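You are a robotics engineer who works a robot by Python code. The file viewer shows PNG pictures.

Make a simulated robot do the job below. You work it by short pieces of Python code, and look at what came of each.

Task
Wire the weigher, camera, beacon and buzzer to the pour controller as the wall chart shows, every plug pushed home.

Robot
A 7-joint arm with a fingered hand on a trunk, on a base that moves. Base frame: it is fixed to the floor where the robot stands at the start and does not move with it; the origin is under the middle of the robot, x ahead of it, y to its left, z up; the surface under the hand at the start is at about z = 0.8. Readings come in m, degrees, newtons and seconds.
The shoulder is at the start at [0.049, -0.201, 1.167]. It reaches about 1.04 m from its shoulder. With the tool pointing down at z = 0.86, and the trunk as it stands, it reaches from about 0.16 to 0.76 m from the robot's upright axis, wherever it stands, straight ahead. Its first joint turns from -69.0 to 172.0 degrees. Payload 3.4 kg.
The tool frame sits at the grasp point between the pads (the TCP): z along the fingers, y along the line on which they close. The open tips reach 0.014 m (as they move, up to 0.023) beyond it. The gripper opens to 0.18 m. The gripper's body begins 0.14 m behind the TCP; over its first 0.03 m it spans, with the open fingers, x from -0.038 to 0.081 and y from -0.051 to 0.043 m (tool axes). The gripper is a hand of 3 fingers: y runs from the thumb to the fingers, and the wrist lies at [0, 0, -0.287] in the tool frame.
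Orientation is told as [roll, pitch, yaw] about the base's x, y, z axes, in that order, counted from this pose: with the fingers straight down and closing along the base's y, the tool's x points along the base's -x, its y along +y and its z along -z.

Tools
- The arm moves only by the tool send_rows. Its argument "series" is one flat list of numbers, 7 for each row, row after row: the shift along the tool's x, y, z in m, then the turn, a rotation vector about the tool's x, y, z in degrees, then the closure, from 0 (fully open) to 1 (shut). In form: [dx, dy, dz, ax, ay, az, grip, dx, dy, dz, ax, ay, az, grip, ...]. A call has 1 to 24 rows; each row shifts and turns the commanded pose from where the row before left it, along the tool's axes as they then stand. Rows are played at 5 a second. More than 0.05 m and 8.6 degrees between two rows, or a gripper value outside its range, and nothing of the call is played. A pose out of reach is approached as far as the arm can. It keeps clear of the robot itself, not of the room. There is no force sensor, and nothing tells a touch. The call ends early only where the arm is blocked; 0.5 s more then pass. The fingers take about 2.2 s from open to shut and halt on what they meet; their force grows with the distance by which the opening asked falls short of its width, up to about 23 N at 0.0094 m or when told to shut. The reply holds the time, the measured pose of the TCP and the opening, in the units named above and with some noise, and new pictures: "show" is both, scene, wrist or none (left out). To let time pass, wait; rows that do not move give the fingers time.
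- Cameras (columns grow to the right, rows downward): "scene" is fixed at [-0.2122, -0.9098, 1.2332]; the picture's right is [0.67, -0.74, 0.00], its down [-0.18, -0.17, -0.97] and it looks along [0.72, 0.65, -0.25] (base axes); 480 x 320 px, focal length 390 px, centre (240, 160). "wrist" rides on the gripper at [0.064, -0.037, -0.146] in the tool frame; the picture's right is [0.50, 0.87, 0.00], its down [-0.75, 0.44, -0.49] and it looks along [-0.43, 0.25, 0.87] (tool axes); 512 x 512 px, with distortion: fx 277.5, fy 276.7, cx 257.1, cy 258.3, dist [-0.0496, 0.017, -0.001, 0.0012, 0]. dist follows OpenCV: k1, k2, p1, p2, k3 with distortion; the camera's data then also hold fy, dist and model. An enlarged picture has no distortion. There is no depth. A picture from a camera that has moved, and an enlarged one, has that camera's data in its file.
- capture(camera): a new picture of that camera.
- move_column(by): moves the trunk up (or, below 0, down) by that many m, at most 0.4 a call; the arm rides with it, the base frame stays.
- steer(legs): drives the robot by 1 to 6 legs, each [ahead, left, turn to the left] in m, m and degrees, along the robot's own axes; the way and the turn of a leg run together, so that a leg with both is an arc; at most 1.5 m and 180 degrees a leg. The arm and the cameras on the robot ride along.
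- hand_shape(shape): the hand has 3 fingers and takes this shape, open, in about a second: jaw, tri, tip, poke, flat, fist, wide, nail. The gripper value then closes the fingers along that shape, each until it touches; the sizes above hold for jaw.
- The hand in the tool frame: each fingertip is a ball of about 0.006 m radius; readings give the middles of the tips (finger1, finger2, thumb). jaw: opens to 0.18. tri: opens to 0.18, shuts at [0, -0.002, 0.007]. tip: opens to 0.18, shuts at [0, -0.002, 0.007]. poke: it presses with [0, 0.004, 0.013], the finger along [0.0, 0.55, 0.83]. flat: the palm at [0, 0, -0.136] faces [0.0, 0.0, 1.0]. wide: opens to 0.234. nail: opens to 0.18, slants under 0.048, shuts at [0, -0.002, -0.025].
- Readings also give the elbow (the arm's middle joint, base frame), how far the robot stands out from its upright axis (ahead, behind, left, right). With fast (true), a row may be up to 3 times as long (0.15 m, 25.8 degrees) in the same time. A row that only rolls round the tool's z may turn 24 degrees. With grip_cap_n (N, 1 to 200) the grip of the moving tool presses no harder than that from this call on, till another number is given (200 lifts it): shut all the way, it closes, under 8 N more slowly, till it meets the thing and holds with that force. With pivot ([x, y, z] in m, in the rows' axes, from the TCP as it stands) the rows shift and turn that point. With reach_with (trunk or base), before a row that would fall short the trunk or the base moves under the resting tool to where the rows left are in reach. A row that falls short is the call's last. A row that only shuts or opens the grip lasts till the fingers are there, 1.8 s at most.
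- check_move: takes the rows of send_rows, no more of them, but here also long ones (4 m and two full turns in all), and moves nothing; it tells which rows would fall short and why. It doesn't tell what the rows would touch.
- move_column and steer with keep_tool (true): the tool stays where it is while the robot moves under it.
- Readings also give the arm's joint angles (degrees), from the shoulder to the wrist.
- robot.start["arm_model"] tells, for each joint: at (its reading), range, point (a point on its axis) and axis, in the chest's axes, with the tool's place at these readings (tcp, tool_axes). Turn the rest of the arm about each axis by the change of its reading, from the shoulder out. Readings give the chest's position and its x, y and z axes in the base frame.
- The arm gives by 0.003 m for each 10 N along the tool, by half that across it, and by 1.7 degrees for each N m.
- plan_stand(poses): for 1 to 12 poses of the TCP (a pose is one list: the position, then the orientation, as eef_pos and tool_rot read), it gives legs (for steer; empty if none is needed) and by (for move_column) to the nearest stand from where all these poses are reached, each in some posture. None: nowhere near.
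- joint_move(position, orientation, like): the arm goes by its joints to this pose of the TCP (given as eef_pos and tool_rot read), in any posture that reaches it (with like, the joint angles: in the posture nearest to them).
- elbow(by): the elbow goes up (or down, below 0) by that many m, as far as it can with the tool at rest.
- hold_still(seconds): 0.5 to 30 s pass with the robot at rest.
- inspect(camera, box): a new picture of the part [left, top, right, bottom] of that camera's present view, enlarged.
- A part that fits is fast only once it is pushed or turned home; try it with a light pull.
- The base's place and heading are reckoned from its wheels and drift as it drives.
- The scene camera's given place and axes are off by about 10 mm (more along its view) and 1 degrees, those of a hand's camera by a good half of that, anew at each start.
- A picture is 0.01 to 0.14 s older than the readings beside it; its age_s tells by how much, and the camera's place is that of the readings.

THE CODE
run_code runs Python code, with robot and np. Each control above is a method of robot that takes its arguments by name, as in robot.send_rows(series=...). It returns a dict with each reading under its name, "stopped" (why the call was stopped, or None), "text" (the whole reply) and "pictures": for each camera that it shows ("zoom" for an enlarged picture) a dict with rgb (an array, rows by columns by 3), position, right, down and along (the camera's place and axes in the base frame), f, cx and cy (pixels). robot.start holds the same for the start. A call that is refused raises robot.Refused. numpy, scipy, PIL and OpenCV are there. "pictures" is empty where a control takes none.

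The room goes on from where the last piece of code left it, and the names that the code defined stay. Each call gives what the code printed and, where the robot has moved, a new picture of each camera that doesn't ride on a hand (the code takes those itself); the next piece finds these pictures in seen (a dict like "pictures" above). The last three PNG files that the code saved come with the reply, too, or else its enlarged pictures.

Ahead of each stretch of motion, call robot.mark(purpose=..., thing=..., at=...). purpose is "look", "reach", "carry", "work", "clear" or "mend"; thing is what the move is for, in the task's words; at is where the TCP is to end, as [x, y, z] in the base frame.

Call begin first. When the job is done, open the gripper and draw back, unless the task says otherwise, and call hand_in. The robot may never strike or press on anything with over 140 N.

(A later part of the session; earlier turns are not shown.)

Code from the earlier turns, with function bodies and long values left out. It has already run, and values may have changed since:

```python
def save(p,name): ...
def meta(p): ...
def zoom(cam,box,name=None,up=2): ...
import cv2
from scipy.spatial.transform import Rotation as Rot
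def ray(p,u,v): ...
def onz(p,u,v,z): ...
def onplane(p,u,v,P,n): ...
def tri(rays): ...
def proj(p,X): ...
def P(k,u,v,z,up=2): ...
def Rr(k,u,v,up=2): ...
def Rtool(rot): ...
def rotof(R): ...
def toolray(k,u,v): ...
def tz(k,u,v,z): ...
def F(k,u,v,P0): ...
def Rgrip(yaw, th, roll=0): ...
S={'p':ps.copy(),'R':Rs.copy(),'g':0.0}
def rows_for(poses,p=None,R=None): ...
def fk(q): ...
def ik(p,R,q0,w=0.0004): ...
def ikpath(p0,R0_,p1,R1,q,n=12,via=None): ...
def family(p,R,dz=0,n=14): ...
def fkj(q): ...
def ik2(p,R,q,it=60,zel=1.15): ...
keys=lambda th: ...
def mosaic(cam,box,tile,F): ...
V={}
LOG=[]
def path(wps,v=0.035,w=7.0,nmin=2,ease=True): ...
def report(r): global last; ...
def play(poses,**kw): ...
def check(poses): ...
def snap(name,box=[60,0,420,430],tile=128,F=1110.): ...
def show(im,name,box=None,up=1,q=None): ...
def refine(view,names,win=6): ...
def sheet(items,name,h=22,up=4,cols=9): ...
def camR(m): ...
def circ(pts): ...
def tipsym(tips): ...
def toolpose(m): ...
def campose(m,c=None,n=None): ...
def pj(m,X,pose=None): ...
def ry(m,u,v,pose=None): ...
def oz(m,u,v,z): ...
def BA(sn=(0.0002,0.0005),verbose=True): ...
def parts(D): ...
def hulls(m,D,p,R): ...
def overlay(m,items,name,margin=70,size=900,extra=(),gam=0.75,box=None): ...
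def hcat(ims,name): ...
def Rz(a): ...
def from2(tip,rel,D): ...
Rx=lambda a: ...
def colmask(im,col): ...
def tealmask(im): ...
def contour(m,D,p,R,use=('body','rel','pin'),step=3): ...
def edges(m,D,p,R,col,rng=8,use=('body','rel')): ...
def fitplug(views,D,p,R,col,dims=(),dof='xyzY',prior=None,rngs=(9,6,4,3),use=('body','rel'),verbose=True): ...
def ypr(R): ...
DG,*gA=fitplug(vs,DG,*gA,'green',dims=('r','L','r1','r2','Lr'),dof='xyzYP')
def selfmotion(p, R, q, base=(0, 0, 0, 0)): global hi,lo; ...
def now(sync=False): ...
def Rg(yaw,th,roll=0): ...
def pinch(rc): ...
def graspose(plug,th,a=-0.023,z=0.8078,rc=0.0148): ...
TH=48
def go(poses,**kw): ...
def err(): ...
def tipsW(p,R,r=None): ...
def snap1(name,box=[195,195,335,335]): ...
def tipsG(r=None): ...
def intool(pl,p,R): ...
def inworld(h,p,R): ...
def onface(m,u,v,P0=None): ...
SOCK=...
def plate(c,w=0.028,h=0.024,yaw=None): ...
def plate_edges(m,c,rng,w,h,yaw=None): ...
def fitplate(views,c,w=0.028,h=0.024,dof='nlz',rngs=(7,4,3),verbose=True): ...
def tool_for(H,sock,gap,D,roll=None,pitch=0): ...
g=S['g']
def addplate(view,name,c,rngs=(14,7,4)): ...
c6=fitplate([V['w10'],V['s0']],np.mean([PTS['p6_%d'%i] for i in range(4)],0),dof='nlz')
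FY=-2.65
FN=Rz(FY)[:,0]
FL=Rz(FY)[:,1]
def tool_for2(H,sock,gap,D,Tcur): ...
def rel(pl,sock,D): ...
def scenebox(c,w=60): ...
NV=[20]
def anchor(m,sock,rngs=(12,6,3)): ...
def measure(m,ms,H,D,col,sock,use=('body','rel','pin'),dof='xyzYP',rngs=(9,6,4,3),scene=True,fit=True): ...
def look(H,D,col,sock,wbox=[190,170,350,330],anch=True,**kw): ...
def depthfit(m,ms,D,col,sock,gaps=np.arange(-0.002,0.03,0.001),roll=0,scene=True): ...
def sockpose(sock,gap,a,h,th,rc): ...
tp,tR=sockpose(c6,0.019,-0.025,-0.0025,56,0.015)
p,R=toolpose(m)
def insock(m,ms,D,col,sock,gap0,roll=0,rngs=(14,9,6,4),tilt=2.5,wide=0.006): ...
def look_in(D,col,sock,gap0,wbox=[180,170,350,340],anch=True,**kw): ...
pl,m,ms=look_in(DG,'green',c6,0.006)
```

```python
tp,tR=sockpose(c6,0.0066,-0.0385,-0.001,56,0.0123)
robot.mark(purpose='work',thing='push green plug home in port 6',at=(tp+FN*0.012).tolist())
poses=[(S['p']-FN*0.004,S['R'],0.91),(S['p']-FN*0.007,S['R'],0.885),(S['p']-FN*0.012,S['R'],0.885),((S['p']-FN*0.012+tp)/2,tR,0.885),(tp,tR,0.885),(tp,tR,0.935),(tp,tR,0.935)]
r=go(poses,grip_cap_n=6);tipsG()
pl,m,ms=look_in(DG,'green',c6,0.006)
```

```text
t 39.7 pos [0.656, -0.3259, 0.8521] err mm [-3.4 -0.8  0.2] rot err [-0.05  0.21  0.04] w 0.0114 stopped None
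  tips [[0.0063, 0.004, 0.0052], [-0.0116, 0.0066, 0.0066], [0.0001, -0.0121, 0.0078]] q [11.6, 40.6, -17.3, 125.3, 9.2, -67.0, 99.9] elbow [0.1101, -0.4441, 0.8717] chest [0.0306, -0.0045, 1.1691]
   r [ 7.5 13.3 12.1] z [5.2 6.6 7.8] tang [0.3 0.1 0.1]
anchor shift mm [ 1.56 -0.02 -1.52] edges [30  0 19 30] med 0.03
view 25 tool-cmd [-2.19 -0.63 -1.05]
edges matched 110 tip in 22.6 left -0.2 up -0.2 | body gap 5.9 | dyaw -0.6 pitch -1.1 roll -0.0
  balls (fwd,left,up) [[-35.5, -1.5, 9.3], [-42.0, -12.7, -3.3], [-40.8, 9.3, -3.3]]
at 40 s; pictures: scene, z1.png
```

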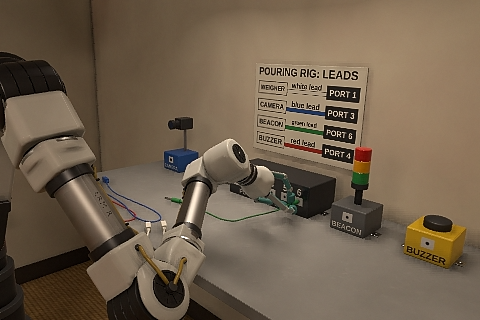

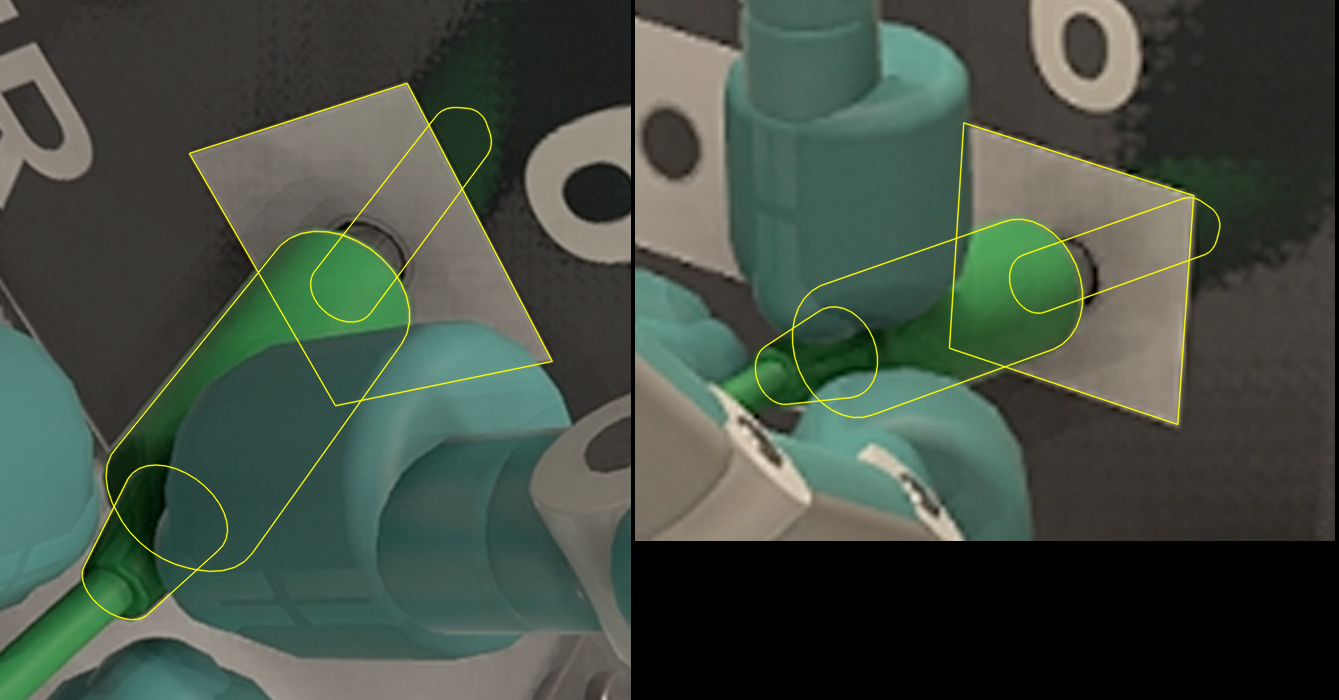

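```python
r=go(path([(S['p']+FN*0.005+[0,0.001,0.002],S['R'],0.935),(S['p']+FN*0.014+[0,0.001,0.002],S['R'],0.935)],v=0.003));tipsG()
pl,m,ms=look_in(DG,'green',c6,0.003,wide=0.003)
```

```text
t 41.7 pos [0.673, -0.3244, 0.8557] err mm [-0.4  0.4  1.8] rot err [ 0.05 -0.11 -0.  ] w 0.0141 stopped None
  tips [[0.0063, 0.0031, 0.0039], [-0.0112, 0.0078, 0.0074], [0.0001, -0.0108, 0.0054]] q [14.2, 39.7, -18.2, 123.0, 9.4, -66.8, 99.3] elbow [0.1241, -0.4386, 0.8698] chest [0.0311, -0.0044, 1.1691]
   r [ 7.  13.6 10.8] z [3.9 7.4 5.4] tang [-0.5 -1.2  0.1]
anchor shift mm [ 1.58 -0.17 -1.57] edges [11  0 14 30] med 0.05
view 26 tool-cmd [-0.79 -0.06 -0.78]
edges matched 56 tip in 27.6 left 0.1 up 0.2 | body gap 0.9 | dyaw 0.2 pitch 0.3 roll -0.0
  balls (fwd,left,up) [[-26.4, 1.4, 13.1], [-30.7, -11.3, 0.5], [-32.0, 10.4, 2.1]]
at 42 s; pictures: scene, z1.png
```

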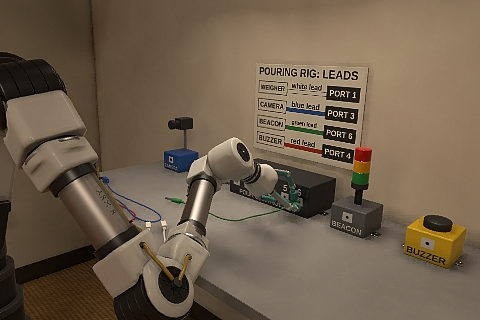

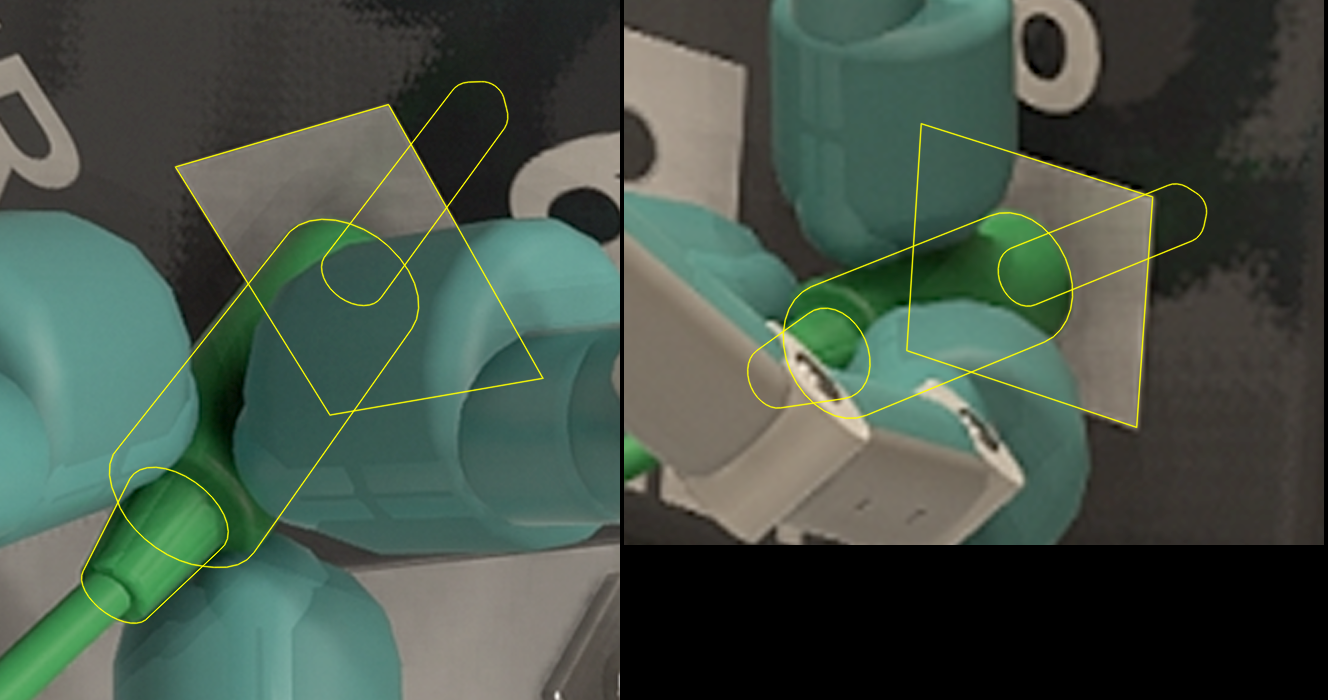

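```python
r=go(path([(S['p']+FN*0.004,S['R'],0.935)],v=0.002,ease=False),grip_cap_n=14);tipsG()
pl,m,ms=look_in(DG,'green',c6,0.0005,wide=0.002)
```

```text
t 42.9 pos [0.6753, -0.325, 0.8562] err mm [-2.1 -0.   2.3] rot err [ 0.05 -0.11 -0.  ] w 0.014 stopped None
  tips [[0.0053, 0.003, 0.0042], [-0.0113, 0.0076, 0.0075], [-0.0007, -0.0117, 0.0063]] q [14.8, 39.6, -18.4, 122.5, 9.6, -66.8, 99.1] elbow [0.1283, -0.4381, 0.8748] chest [0.0304, -0.0043, 1.1691]
   r [ 6.1 13.6 11.7] z [4.2 7.5 6.3] tang [-0.1 -0.9 -0.7]
anchor shift mm [ 0.92  0.22 -1.91] edges [10  0 14 30] med 0.04
view 27 tool-cmd [-2.13 -0.39 -0.42]
edges matched 56 tip in 27.6 left 0.1 up 0.3 | body gap 0.9 | dyaw 0.1 pitch 0.7 roll -0.0
  balls (fwd,left,up) [[-23.9, 0.5, 12.7], [-28.1, -11.7, 0.9], [-29.3, 10.3, 1.2]]
at 43 s; pictures: scene, z1.png
```

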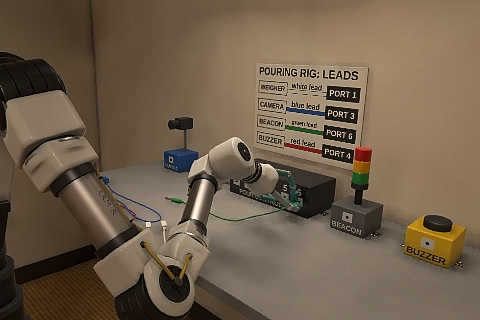

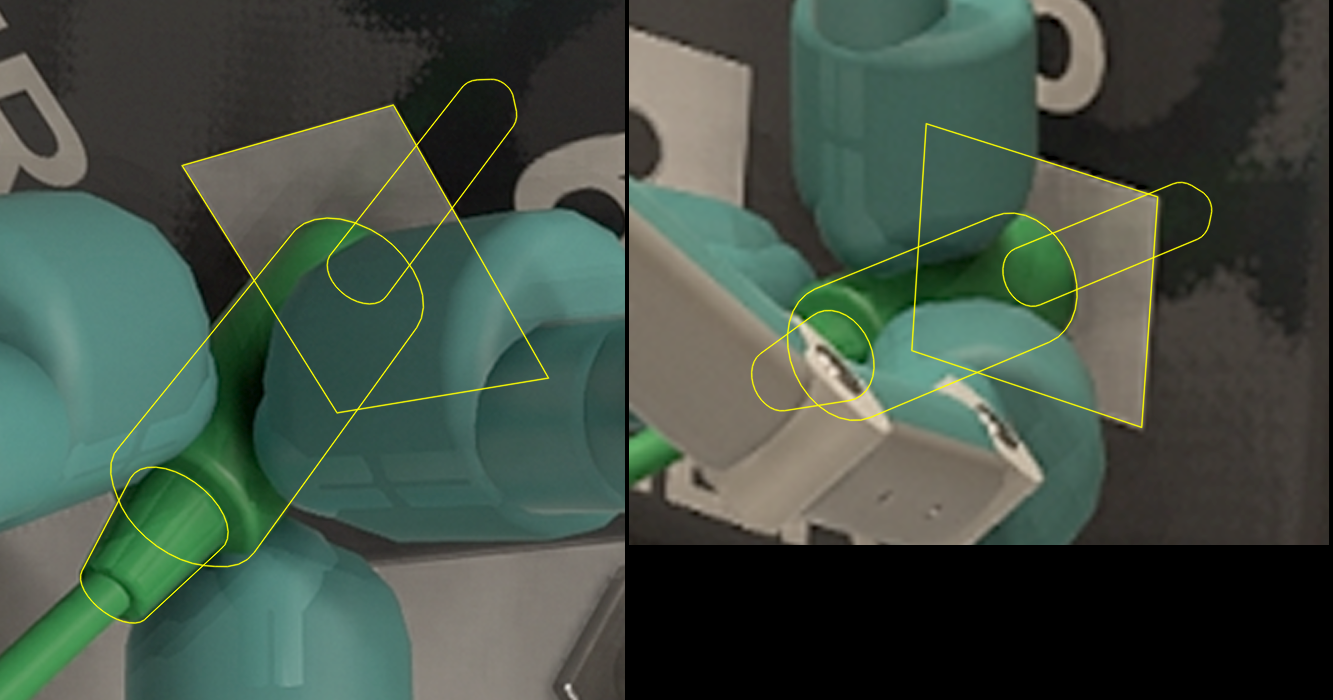

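```python
p0=S['p']+[0,0,-0.0015]
r=go([(p0,S['R'],0.955)]*2+[(p0+FN*d,S['R'],0.955) for d in(0.002,0.004,0.006)],grip_cap_n=22);tipsG()
pl,m,ms=look_in(DG,'green',c6,0.0005,wide=0.002)
```

```text
t 44.5 pos [0.6783, -0.3242, 0.8544] err mm [-5.1  1.   2. ] rot err [-0.05 -0.2  -0.05] w 0.0146 stopped None
  tips [[0.0025, 0.0018, 0.0021], [-0.0103, 0.0059, 0.0068], [0.0001, -0.0106, 0.0064]] q [15.3, 39.3, -18.6, 121.7, 9.7, -66.5, 98.8] elbow [0.1308, -0.4343, 0.8728] chest [0.0293, -0.0042, 1.1684]
   r [ 3.1 11.9 10.6] z [2.1 6.8 6.4] tang [0.3 0.  0.1]
anchor shift mm [ 1.14  0.02 -0.54] edges [11  0  8 30] med 0.12
view 28 tool-cmd [-4.75 -0.07  1.43]
edges matched 54 tip in 29.4 left 0.0 up 0.5 | body gap -0.9 | dyaw -0.1 pitch 1.0 roll 0.0
  balls (fwd,left,up) [[-25.7, 0.2, 11.9], [-27.0, -9.7, 1.8], [-26.9, 9.8, 2.6]]
at 45 s; pictures: scene, z1.png
```

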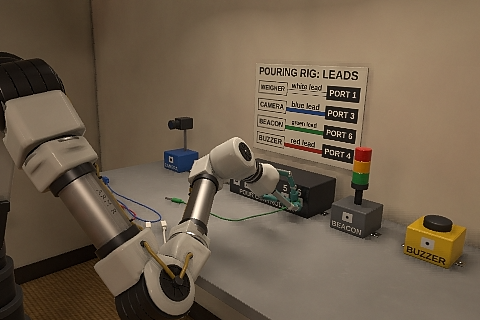

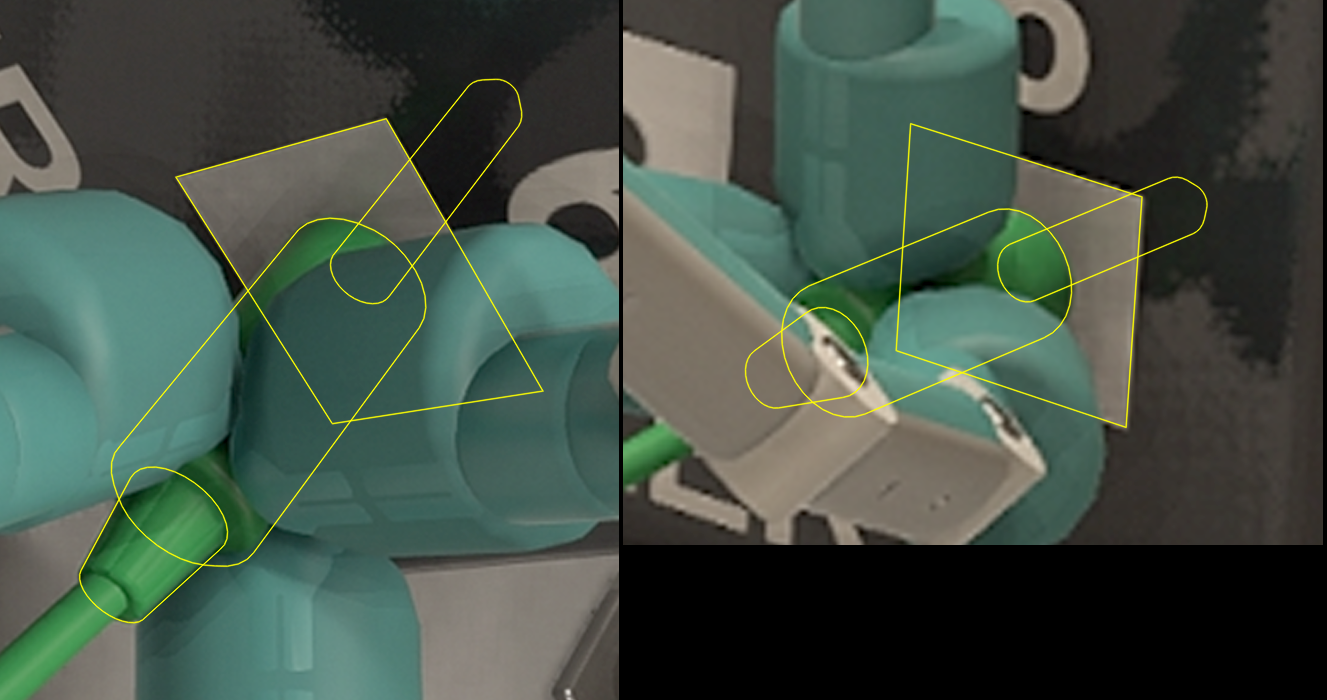

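```python
robot.mark(purpose='work',thing='light pull on the green plug in port 6',at=(S['p']-FN*0.009).tolist())
p0=S['p'].copy()
r=go([(p0-FN*0.003,S['R'],0.94),(p0-FN*0.005,S['R'],0.932),(p0-FN*0.005,S['R'],0.932),(p0-FN*0.007,S['R'],0.932),(p0-FN*0.009,S['R'],0.932)],grip_cap_n=4);tipsG()
pl,m,ms=look_in(DG,'green',c6,0.0005,wide=0.002)
```

```text
t 46.2 pos [0.6759, -0.3246, 0.8548] err mm [1.5 0.2 2.4] rot err [ 0.09 -0.35  0.05] w 0.0125 stopped None
  tips [[0.0081, 0.0049, 0.0047], [-0.0117, 0.0086, 0.0062], [-0.0001, -0.0107, 0.0064]] q [14.4, 40.1, -18.5, 122.6, 9.3, -66.0, 99.8] elbow [0.1244, -0.4426, 0.8764] chest [0.0305, -0.0041, 1.1691]
   r [ 9.5 14.5 10.7] z [4.7 6.2 6.4] tang [ 0.2 -1.6 -0.1]
anchor shift mm [ 1.03 -0.27 -0.14] edges [ 5  0 20 30] med 0.18
view 29 tool-cmd [ 1.15 -0.29  1.11]
edges matched 62 tip in 29.3 left 0.1 up 0.5 | body gap -0.8 | dyaw 0.0 pitch 0.9 roll -0.0
  balls (fwd,left,up) [[-22.9, 0.5, 15.3], [-30.4, -12.6, 1.9], [-30.0, 10.0, 2.2]]
at 46 s; pictures: scene, z1.png
```

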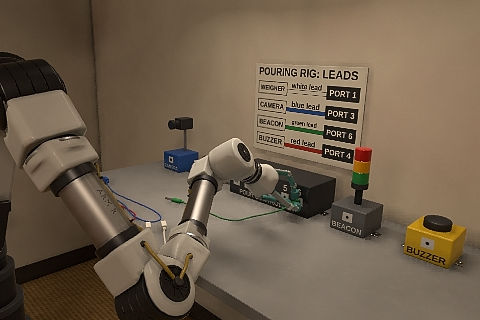

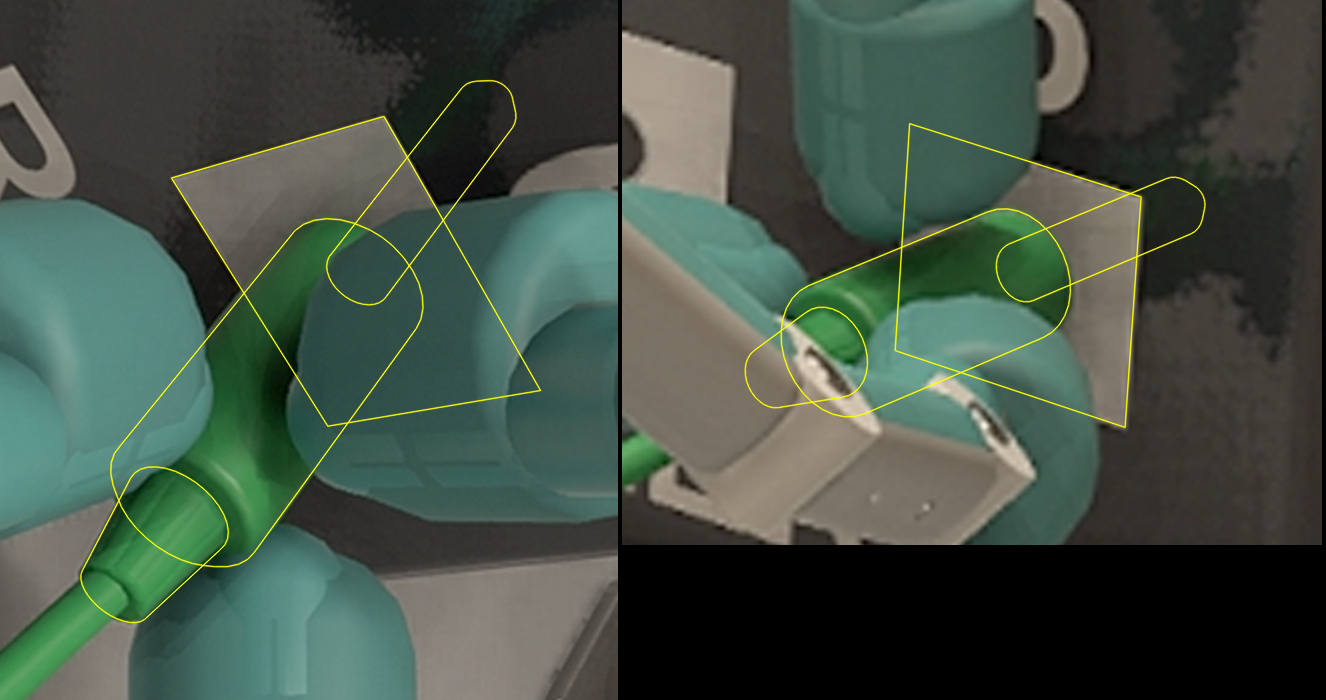

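```python
ms=mosaic('scene',[155,180,215,220],60,2340.);V['sA']=ms
M=(colmask(ms['rgb'],'green')>0.6).astype(np.uint8);Mo=cv2.morphologyEx(M,cv2.MORPH_OPEN,np.ones((13,13)))
n_,lab,st,cen=cv2.connectedComponentsWithStats(Mo);print(st,cen)
i=1+np.argmax(st[1:,4]);c=oz(ms,*cen[i],0.8068);print(c)
def tablefit(views,D,col,c,z,roll=0,yaws=range(0,360,20),rngs=(9,6,4),use=('body','rel')):
    best=None
    for y in yaws:
        try: _,p,R=fitplug(views,D,np.array([c[0],c[1],z])+Rz(y)[:,0]*D['L']*0.55,Rz(y)@Rx(roll),col,dof='xyY',rngs=rngs,verbose=False,use=use)
        except Exception as e: continue
        n=sum(sum(e[6] for e in edges(v,D,p,R,col,1.5)) for v in views)
        if best is None or n>best[0]: best=(n,p,R)
    print('table fit',round(best[0]),best[1],'yaw %.1f'%ypr(best[2])[0]);return [best[1],best[2]]
gA=tablefit([ms],DG,'green',c,0.8068,yaws=range(60,150,15))
overlay(ms,[(DG,*gA)],'z1.png',100,700)
gp,gR=graspose(gA,50,a=-0.024,z=0.8078);print(gp)
q,e,pts,sv=ik2(gp,gR,last['joint angles']);print(np.round(q),e,pts[3])
```

```text
[[    0     0   360   240 84698]
 [  100   107    70    34  1702]] [[180.4351 119.4071]
 [132.9677 124.124 ]]
[ 0.5261 -0.0062  0.8068]
table fit 54 [0.5218 0.0106 0.8068] yaw 104.1
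z1.png origin -40 2 up 2.236
[ 0.5278 -0.0134  0.8181]
[ 53.  43. -52. 105. 104. -74.   3.] 3.46116355471355e-16 [ 0.2843 -0.4437  0.9801]
at 46 s; pictures: z1.png
```

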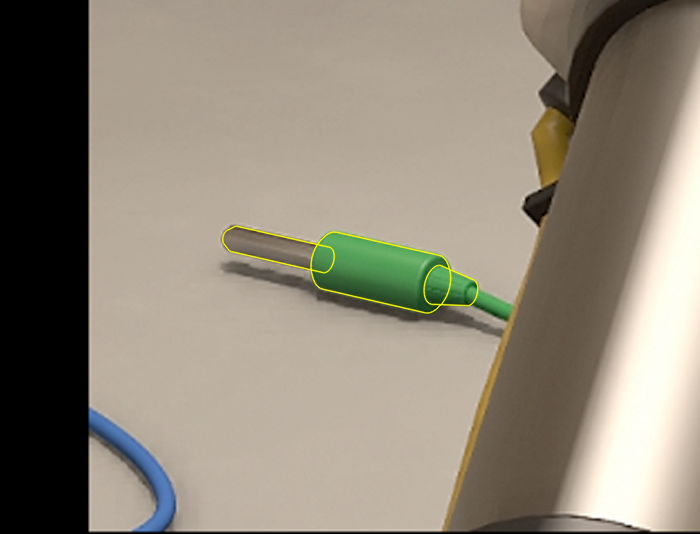

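```python
def simq(poses,q,p=None,R=None,W=None):
    q=np.array(q,float);out=[];a,B,_,_=fkj(q);dp=a-(S['p'] if p is None else p)
    for P_,Q,_g in poses:
        for k in range(12):
            a,B,pts,J=fkj(q);e=np.r_[P_+dp-a,0.3*Rot.from_matrix(Q@B.T).as_rotvec()]
            dq=J.T@np.linalg.solve(J@J.T+1e-5*np.eye(6),e);q=q+np.degrees(dq*min(1,0.1/max(1e-9,np.abs(dq).max())))
        out.append((q.copy(),pts))
    return out
Ssave=dict(S)
L0=[l for l in LOG if abs(l['clock']-20.4)<0.05][0]
S.update(p=np.array(L0['eef_pos']),R=Rtool(L0['tool_rot']))
tp0=np.array([0.6324,-0.3227,0.8539])
ps_=path([([0.575,0.22,0.90],Rg(80,TH-4),g),([0.565,-0.10,0.90],Rg(25,TH-4),g),(tp0+[-0.045,0.03,0.02],Rg(0,TH),g),(tp0,Rg(-4,TH),g)],v=0.035,w=6)
for q,pts in simq(ps_,L0['joint angles'])[::4]+simq(ps_,L0['joint angles'])[-1:]: print(np.round(q),np.round(pts[3],3))
S.update(Ssave)
print()
pre=gp+Rz(104)@[-0.012,0,0.035]
ps_=path([(S['p']-FN*0.02+[0,0,0.02],S['R'],0.86),([0.58,-0.22,0.92],Rg(40,46),0.86),(pre,gR,0.86),(gp,gR,0.86)],v=0.035,w=7)
print(check(ps_))
for q,pts in simq(ps_,last['joint angles'])[::2]: print(np.round(q),np.round(pts[3],3))
```

```text
[ 101.    0. -110.   76.  136.  -32.   12.] [ 0.432 -0.172  1.19 ]
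[ 128.    5. -133.  105.  143.   -5.   35.] [ 0.386 -0.21   1.354]
[ 144.    0. -150.  124.  160.   17.   41.] [ 0.324 -0.187  1.436]
[ 149.    0. -160.  135.  175.   30.   44.] [ 0.299 -0.192  1.46 ]
[ 148.    6. -171.  139.  182.   41.   46.] [ 0.305 -0.234  1.453]
[ 142.   12. -180.  132.  182.   43.   48.] [ 0.329 -0.282  1.419]
[ 139.   12. -180.  125.  183.   40.   48.] [ 0.344 -0.28   1.402]

every row is in reach
[ 14.  41. -18. 124.  11. -68. 100.] [ 0.124 -0.446  0.878]
[ 12.  44. -16. 131.  14. -71. 100.] [ 0.113 -0.461  0.888]
[ 12.  49. -14. 136.  24. -72.  96.] [ 0.108 -0.487  0.913]
[ 14.  55. -12. 138.  41. -70.  88.] [ 0.113 -0.515  0.95 ]
[ 19.  60. -12. 136.  60. -67.  74.] [ 0.126 -0.533  0.984]
[ 27.  61. -16. 131.  78. -69.  56.] [ 0.15  -0.533  0.996]
[ 35.  56. -20. 124.  90. -75.  40.] [ 0.185 -0.515  0.986]
[ 41.  50. -25. 118.  96. -81.  27.] [ 0.222 -0.487  0.973]
[ 45.  44. -29. 112.  99. -86.  17.] [ 0.252 -0.457  0.961]
[ 46.  39. -32. 108.  99. -88.  11.] [ 0.272 -0.43   0.95 ]
[ 46.  36. -34. 107.  97. -88.   8.] [ 0.276 -0.413  0.938]
[ 44.  35. -36. 106.  95. -86.   6.] [ 0.27  -0.407  0.926]
at 46 s; pictures: scene
```

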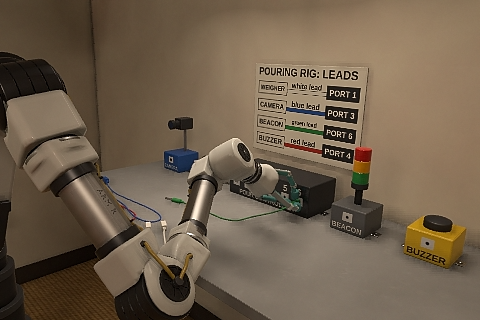

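```python
robot.mark(purpose='clear',thing='green plug in port 6',at=(S['p']-FN*0.02+[0,0,0.03]).tolist())
r=go([(S['p'],S['R'],0.88)]+path([(S['p']-FN*0.02+[0,0,0.03],S['R'],0.86)],v=0.015))
robot.mark(purpose='reach',thing='green lead, second plug',at=gp.tolist())
r=robot.elbow(by=0.13);report(r)
ps_=path([([0.58,-0.2,0.92],Rg(45,46),0.86),(pre,gR,0.86)],v=0.035,w=7)
for q,pts in simq(ps_,last['joint angles'])[::4]: print(np.round(q),np.round(pts[3],3))
r=go(ps_)
NV[0]+=1;m=snap1('w%d'%NV[0],[170,150,350,330]);print('tool-cmd',(toolpose(m)[0]-S['p'])*1000)
gA2=tablefit([m],DG,'green',gA[0]-gA[1][:,0]*0.017,0.8068,yaws=[104],rngs=(20,12,6,4))
overlay(m,[(DG,*gA2)],'z1.png',100,700)
```

```text
t 48.6 pos [0.6542, -0.3247, 0.8823] err mm [-0.2 -0.8 -0.1] rot err [ 0.   -0.15  0.03] w 0.024 stopped None
  tips [[0.0171, 0.0088, 0.0073], [-0.0158, 0.0099, 0.0073], [0.0003, -0.0188, 0.0072]] q [13.6, 41.8, -16.6, 128.3, 11.1, -70.8, 100.3] elbow [0.1216, -0.4504, 0.8809] chest [0.0318, -0.0059, 1.1689]
t 50.1 pos [0.6539, -0.3247, 0.8827] err mm [-0.5 -0.8  0.3] rot err [-0.05 -0.2  -0.05] w 0.024 stopped None
  tips [[0.0171, 0.0088, 0.0073], [-0.0158, 0.0099, 0.0073], [0.0003, -0.0188, 0.0072]] q [28.5, 66.4, -44.4, 128.3, 9.9, -60.8, 129.2] elbow [0.1384, -0.5439, 1.0137] chest [0.0319, -0.0065, 1.1676]
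[ 29.  68. -44. 129.  13. -59. 128.] [ 0.135 -0.55   1.024]
[ 37.  78. -46. 136.  41. -47. 103.] [ 0.121 -0.573  1.09 ]
[ 49.  74. -47. 133.  77. -50.  64.] [ 0.15  -0.566  1.09 ]
[ 54.  63. -48. 123.  99. -60.  32.] [ 0.21  -0.533  1.051]
[ 57.  47. -52. 108. 107. -73.   8.] [ 0.282 -0.465  1.007]
t 54.2 pos [0.5279, -0.0261, 0.8525] err mm [-2.8 -1.  -0.6] rot err [-0.15  0.03  0.02] w 0.024 stopped None
  tips [[0.0171, 0.0088, 0.0073], [-0.0158, 0.0099, 0.0073], [0.0003, -0.0188, 0.0072]] q [57.0, 45.3, -51.9, 107.4, 106.6, -74.7, 5.9] elbow [0.2846, -0.4569, 1.0004] chest [0.0332, -0.0051, 1.1684]
tool-cmd [-3.1393 -0.5917 -0.4506]
table fit 95 [0.5228 0.0104 0.8068] yaw 104.3
z1.png origin 76 142 up 1.584
at 54 s; pictures: scene, z1.png
```

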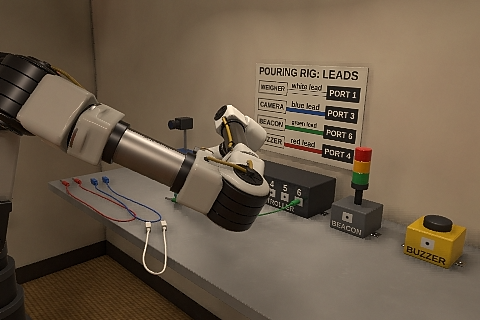

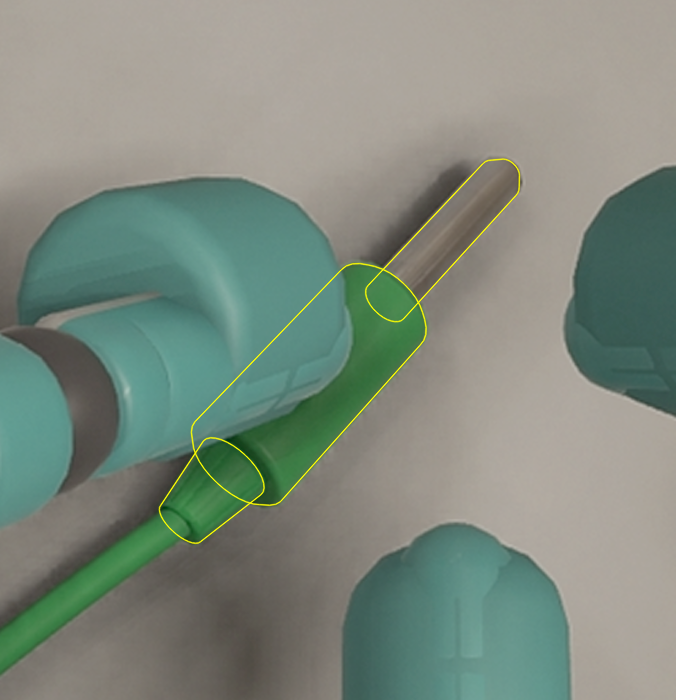

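```python
S['p']=toolpose(m)[0].copy();gA=gA2;TH=50
gp,gR=graspose(gA,TH,a=-0.024,z=0.8074)
r=go(path([(gp,gR,0.87)],v=0.012)+[(gp,gR,0.908),(gp,gR,0.928),(gp,gR,0.928)],grip_cap_n=8);tipsG()
H=intool(gA,gp,gR);g=0.928
NV[0]+=1;m=snap1('w%d'%NV[0]);p,R=toolpose(m);print('tool-cmd',(p-S['p'])*1000,tipsW(S['p'],S['R']))
overlay(m,[(DG,*inworld(H,p,R))],'z1.png',100,600)
```

```text
t 58.2 pos [0.5315, -0.014, 0.8194] err mm [ 2.6 -0.4  1.7] rot err [-0.21 -0.05 -0.23] w 0.0132 stopped None
  tips [[0.0042, 0.0037, 0.0055], [-0.0101, 0.007, 0.0059], [0.0002, -0.0116, 0.0073]] q [55.0, 42.9, -53.4, 104.9, 103.8, -73.0, 3.8] elbow [0.2882, -0.4413, 0.985] chest [0.0328, -0.0051, 1.1684]
   r [ 5.6 12.3 11.6] z [5.5 5.9 7.3] tang [ 1.1 -1.   0.2]
tool-cmd [ 3.3378 -0.8369  0.5395] [[ 0.5281 -0.0058  0.8184]
 [ 0.5394 -0.0097  0.8099]
 [ 0.5186 -0.0142  0.8087]]
z1.png origin 38 -55 up 1.23
at 58 s; pictures: scene, z1.png
```

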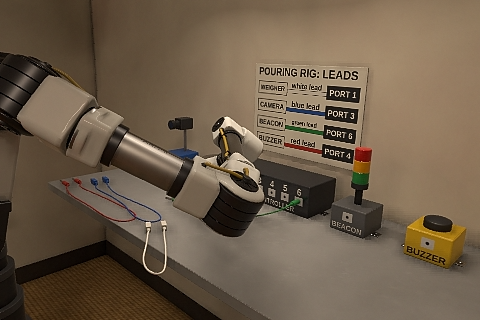

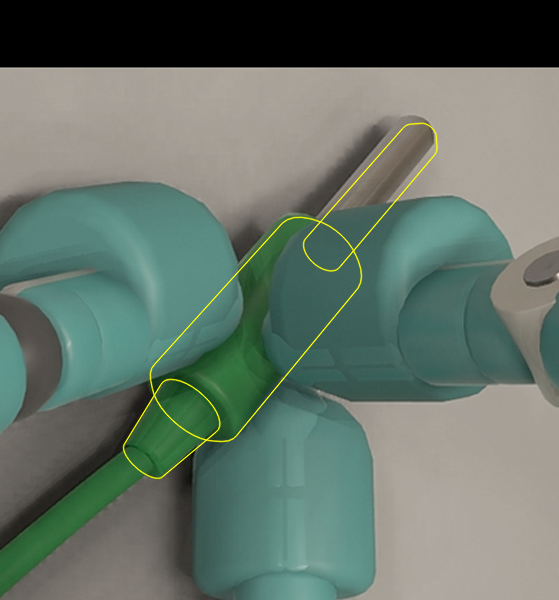

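```python
S['p']=S['p']+np.array([3.14,0.59,0.45])/1000
cb=np.array([c6[0],c6[1],0.8437])+(SOCK['beacon']-np.array([0.7081,-0.3266,0.844]));cb[0]-=0.0005;print(cb)
tp,tR=tool_for2(H,cb,0.014,DG,Rg(FY,TH))
robot.mark(purpose='carry',thing='green lead, second plug, to the beacon',at=tp.tolist())
ps_=path([(S['p']+[0,-0.015,0.04],Rg(100,TH),g),([0.55,-0.25,0.90],Rg(45,TH-4),g),(tp+[-0.045,0.02,0.02],Rg(2,TH),g),(tp,tR,g)],v=0.035,w=6)
sq=simq(ps_,last['joint angles'])
for q,pts in sq[::4]+sq[-1:]: print(np.round(q),np.round(pts[3],3))
print(len(ps_),check(ps_))
```

```text
[ 0.6996 -0.4826  0.8437]
[ 55.  44. -53. 106. 105. -73.   5.] [ 0.286 -0.45   0.991]
[ 53.  57. -48. 118. 103. -65.  20.] [ 0.232 -0.512  1.028]
[ 47.  75. -45. 129.  95. -50.  40.] [ 0.145 -0.568  1.09 ]
[ 38.  92. -49. 136.  68. -32.  76.] [ 0.072 -0.587  1.169]
[ 42.  99. -66. 131.  28. -24. 122.] [ 0.038 -0.586  1.202]
[ 45.  91. -68. 120.  22. -32. 132.] [ 0.071 -0.587  1.157]
[ 46.  89. -68. 118.  23. -33. 131.] [ 0.081 -0.586  1.147]
22 every row is in reach
at 58 s; pictures: scene
```

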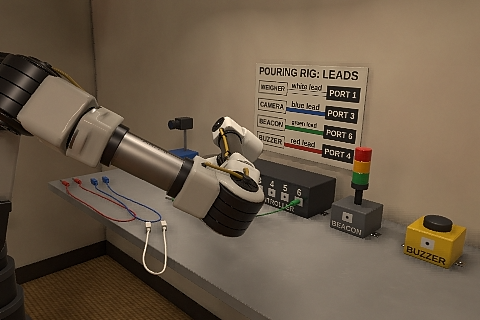

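```python
r=go(ps_);tipsG()
def newsock(name,c0,wbox=[170,130,370,330]):
    """first look at a socket: place it from the scene ray and this wrist view"""
    NV[0]+=1;m=snap('w%d'%NV[0],wbox,tile=110);p,R=toolpose(m);print('view',NV[0],'tool-cmd',np.round((p-S['p'])*1000,2))
    c1=fitplate([m],c0,dof='lz',rngs=(25,12,6,3));c2=fitplate([m],c1,dof='nlz');c3=fitplate([m,V['s0']],c0+(c1-c0)*0.5,dof='nlz',rngs=(14,7,4,3))
    return m,c3
m,c=newsock('beacon',cb)
cb=fitplate([V['s0']],np.array([cb[0],cb[1],0.8432]),dof='lz');print(cb)
anchor(m,cb,rngs=(20,10,5,3));print('anchored-cmd',(toolpose(m)[0]-S['p'])*1000)
ms=mosaic('scene',scenebox(cb-FN*0.04),60,2340.)
H,pl=measure(m,ms,H,DG,'green',cb,rngs=(16,10,6,4,3))
```

```text
t 63.2 pos [0.629, -0.4799, 0.8555] err mm [-3.4 -0.5  0.9] rot err [ 0.08 -0.11  0.11] w 0.0129 stopped None
  tips [[0.0103, 0.0071, 0.0085], [-0.0119, 0.0077, 0.008], [-0.0001, -0.0127, 0.0063]] q [44.6, 89.3, -67.0, 118.3, 22.0, -33.1, 132.0] elbow [0.0806, -0.5839, 1.1478] chest [0.0314, -0.0073, 1.1688]
   r [12.5 14.2 12.7] z [8.5 8.  6.3] tang [ 1.  -0.7 -0.1]
view 32 tool-cmd [-3.12 -1.33  0.08]
plate n [120] med 0.59 [ 0.6996 -0.4837  0.8427] off plane -0.91 size 28.00 24.00
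plate n [120] med 0.03 [ 0.6976 -0.4828  0.8444] off plane -2.96 size 28.00 24.00
plate n [120, 74] med 0.27 [ 0.6981 -0.4831  0.8439] off plane -2.36 size 28.00 24.00
plate n [74] med 0.24 [ 0.6996 -0.4827  0.8435] off plane -0.91 size 28.00 24.00
[ 0.6996 -0.4827  0.8435]
anchor shift mm [ 2.    0.19 -0.81] edges [30 30 30 30] med 0.03
anchored-cmd [-1.1218 -1.1437 -0.7334]
predicted: tip in -15.1 left -1.1 up -0.6 | body gap 43.6 | dyaw 0.0 pitch -0.0 roll 0.1
fit n [7, 14] med 0.46 p [ 0.664  -0.4764  0.8525] yaw -25.9 pitch(up) -26.6 roll -1.9 {}
   fitted: tip in -12.5 left -5.5 up -3.7 | body gap 35.9 | dyaw -23.3 pitch -26.6 roll -1.9
at 63 s; pictures: scene, z1.png
```

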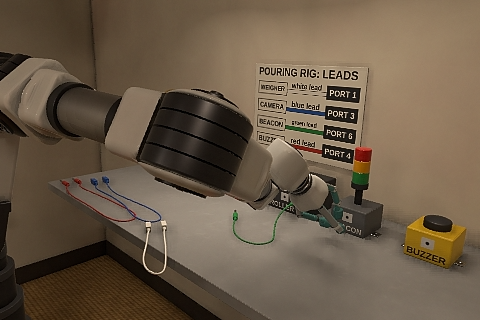

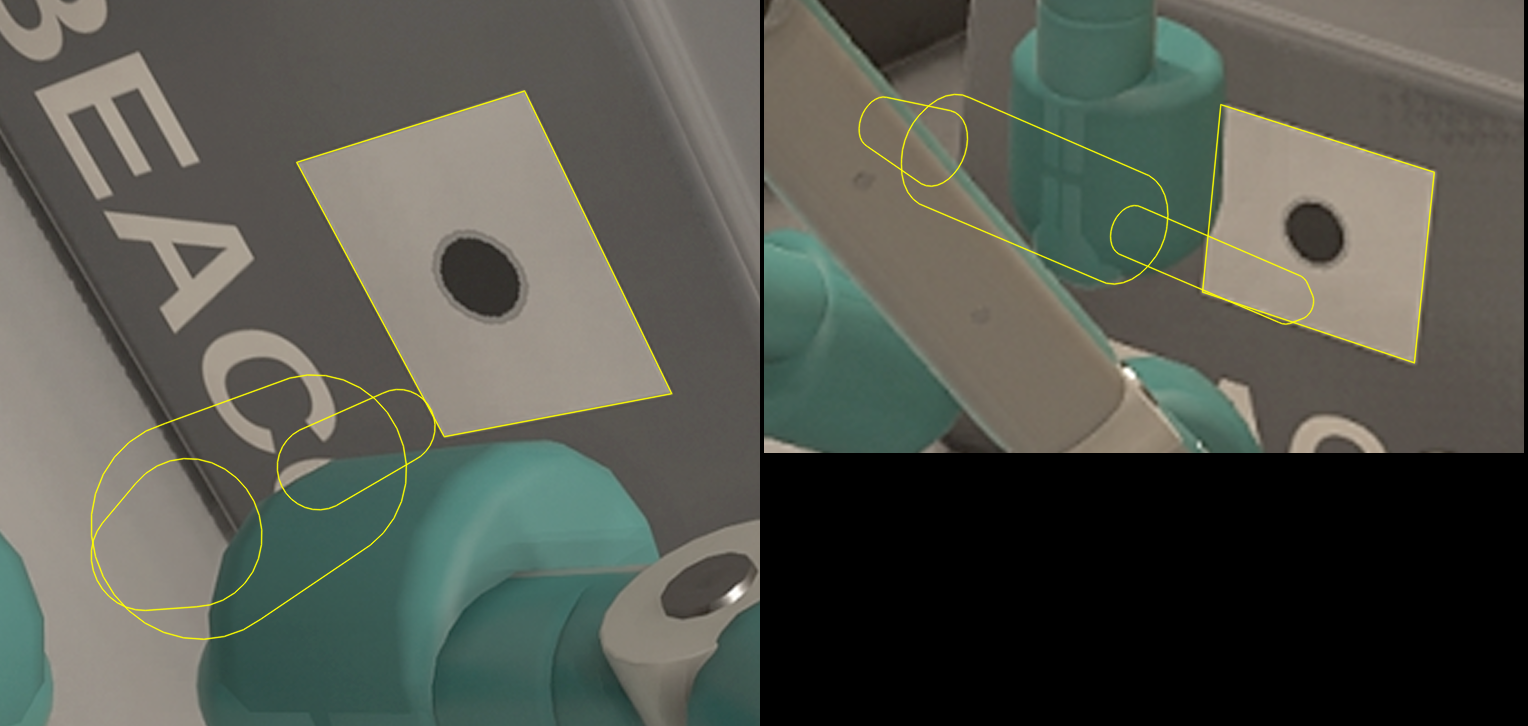

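```python
SOCK['beacon']=cb
ms=mosaic('scene',[205,195,295,255],90,2340.);V['sA2']=ms
M=(colmask(ms['rgb'],'green')>0.6).astype(np.uint8);Mo=cv2.morphologyEx(M,cv2.MORPH_OPEN,np.ones((17,17)))
n_,lab,st,cen=cv2.connectedComponentsWithStats(Mo);print(st,cen)
ms=mosaic('scene',[205,195,265,235],60,2340.)
M=(colmask(ms['rgb'],'green')>0.6).astype(np.uint8);Mo=cv2.morphologyEx(M,cv2.MORPH_OPEN,np.ones((17,17)))
n_,lab,st,cen=cv2.connectedComponentsWithStats(Mo)
i=1+np.argmax(st[1:,4]);c=oz(ms,*cen[i],0.8068);print(c)
gA=tablefit([ms],DG,'green',c,0.8068,yaws=range(0,150,15))
overlay(ms,[(DG,*gA)],'z1.png',80,700);show(V['sA2'],'z2.png',up=1.5)
```

```text
[[     0      0    540    360 193249]
 [   170    106     25     21    510]
 [   168    128     28     24    641]] [[270.0233 179.8011]
 [181.9353 116.2667]
 [181.4103 139.0328]]
[ 0.5619 -0.2161  0.8068]
table fit 39 [ 0.5742 -0.2049  0.8068] yaw 42.2
z1.png origin 86 8 up 3.084
at 63 s; pictures: z1.png, z2.png
```

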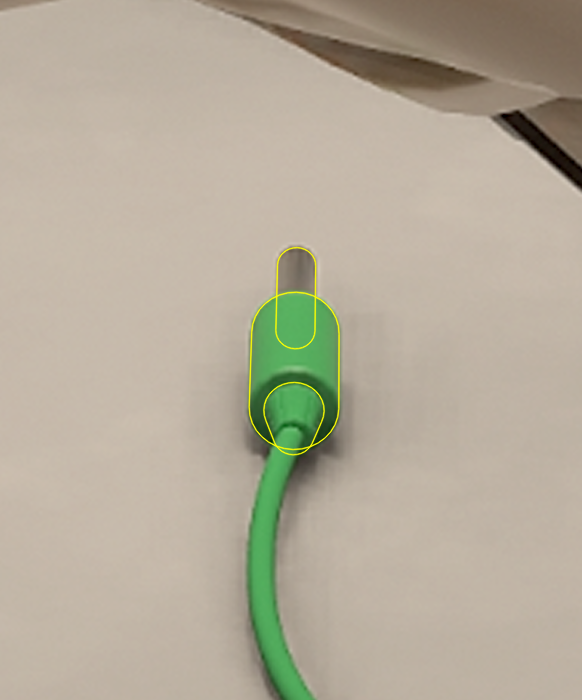

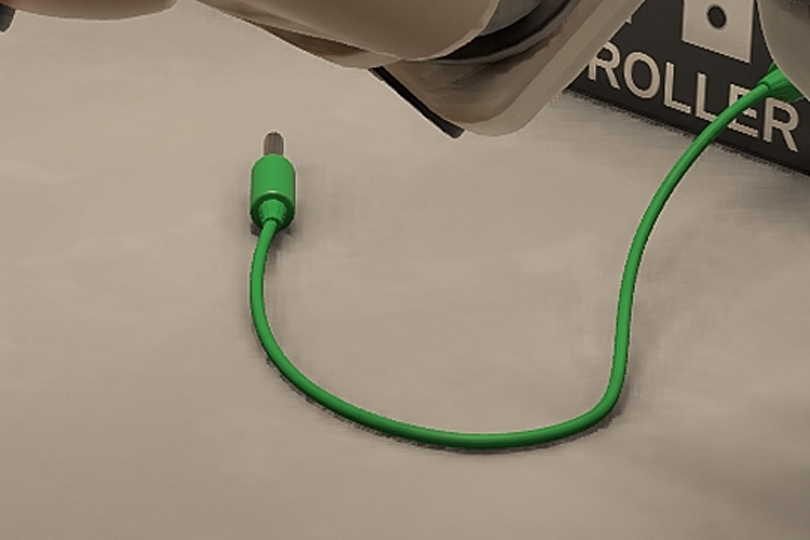

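```python
TH=52
gp,gR=graspose(gA,TH,a=-0.024,z=0.8048);pre=gp+Rz(42)@[-0.012,0,0.03]
robot.mark(purpose='mend',thing='green lead, second plug',at=gp.tolist())
ps_=path([([0.575,-0.38,0.885],Rg(15,50),0.86),(pre,gR,0.86)],v=0.035,w=7)
sq=simq(ps_+[(gp,gR,0.86)],last['joint angles'])
for q,pts in sq[::4]+sq[-1:]: print(np.round(q),np.round(pts[3],3))
r=go(ps_)
NV[0]+=1;m=snap1('w%d'%NV[0],[170,150,350,330]);print('tool-cmd',(toolpose(m)[0]-S['p'])*1000)
gA2=tablefit([m],DG,'green',gA[0]-gA[1][:,0]*0.017,0.8068,yaws=[42],rngs=(20,12,6,4))
overlay(m,[(DG,*gA2)],'z1.png',100,600)
```

```text
[ 45.  91. -67. 120.  23. -32. 131.] [ 0.074 -0.587  1.155]
[ 43.  97. -66. 132.  29. -24. 117.] [ 0.048 -0.587  1.189]
[ 38.  88. -62. 135.  45. -21.  88.] [ 0.083 -0.585  1.14 ]
[ 37.  82. -64. 131.  41. -21.  86.] [ 0.103 -0.579  1.105]
t 65.8 pos [0.5437, -0.2317, 0.8462] err mm [-3.  -2.   1.1] rot err [-0.13  0.02 -0.1 ] w 0.0245 stopped None
  tips [[0.0172, 0.0093, 0.0075], [-0.0162, 0.0089, 0.0081], [-0.0003, -0.0192, 0.0071]] q [36.3, 86.2, -60.5, 134.2, 46.1, -21.5, 83.9] elbow [0.088, -0.5814, 1.131] chest [0.0311, -0.007, 1.169]
tool-cmd [-1.1569 -1.407   0.3079]
table fit 92 [ 0.5759 -0.2042  0.8068] yaw 42.1
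z1.png origin 97 114 up 1.357
at 66 s; pictures: scene, z1.png
```

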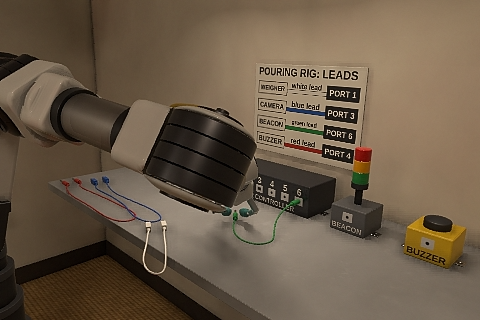

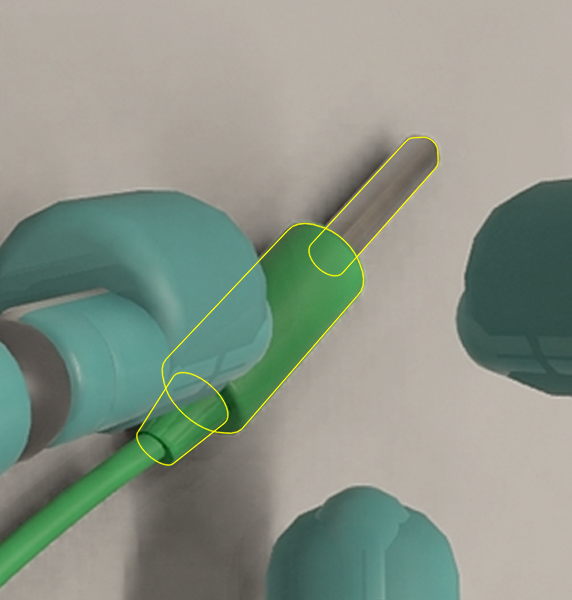

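```python
gA=[np.array([0.5761,-0.2036,0.8068]),gA2[1]]
gp,gR=graspose(gA,TH,a=-0.024,z=0.8048);g=0.95
r=go(path([(gp+[0,0,0.001],gR,0.87)],v=0.012)+[(gp,gR,0.908),(gp,gR,g),(gp,gR,g)],grip_cap_n=6);tipsG();print(tipsW(S['p'],S['R']))
H=intool(gA,gp+[0,0,0.001],gR)
r=go(path([(gp+[0,0,0.016],gR,g)],v=0.006));tipsG()
NV[0]+=1;m=snap1('w%d'%NV[0]);p,R=toolpose(m);a=overlay(m,[(DG,*inworld(H,p,R))],None,100,600)
r=robot.hold_still(seconds=2.5);report(r);tipsG()
NV[0]+=1;m=snap1('w%d'%NV[0]);p,R=toolpose(m);b=overlay(m,[(DG,*inworld(H,p,R))],None,100,600);hcat([a,b],'z1.png')
```

```text
t 68.1 pos [0.5561, -0.2211, 0.8168] err mm [-1.3 -0.7  1.7] rot err [-0.13  0.02 -0.  ] w 0.0181 stopped None
  tips [[0.0068, 0.004, 0.0055], [-0.0083, 0.0065, 0.0059], [-0.0002, -0.0133, 0.0057]] q [38.7, 81.6, -66.2, 130.2, 39.9, -20.9, 86.8] elbow [0.1052, -0.5774, 1.1059] chest [0.0311, -0.0065, 1.1696]
   r [ 7.9 10.5 13.3] z [5.5 5.9 5.7] tang [ 0.1 -1.5 -0.2]
[[ 0.5643 -0.2143  0.8179]
 [ 0.5657 -0.2262  0.8083]
 [ 0.55   -0.2118  0.8062]]
t 69.5 pos [0.5565, -0.2204, 0.8315] err mm [-0.9  0.   0.4] rot err [-0.32  0.19  0.14] w 0.0171 stopped None
  tips [[0.0073, 0.0042, 0.0052], [-0.0108, 0.0051, 0.0067], [0.0006, -0.0153, 0.0064]] q [40.3, 82.5, -65.6, 131.8, 42.7, -22.3, 85.7] elbow [0.1063, -0.5773, 1.1121] chest [0.0314, -0.0066, 1.1696]
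   r [ 8.4 11.9 15.3] z [5.2 6.7 6.4] tang [-0.   1.   0.6]
t 72.0 pos [0.5565, -0.2203, 0.8315] err mm [-0.9  0.1  0.4] rot err [-0.13  0.1  -0.03] w 0.0171 stopped None
  tips [[0.0073, 0.0042, 0.0052], [-0.0108, 0.0051, 0.0067], [0.0006, -0.0153, 0.0064]] q [40.3, 82.5, -65.6, 131.8, 42.7, -22.3, 85.7] elbow [0.1063, -0.5773, 1.1121] chest [0.0314, -0.0067, 1.1696]
   r [ 8.4 11.9 15.3] z [5.2 6.7 6.4] tang [-0.   1.   0.6]
at 72 s; pictures: scene, z1.png
```

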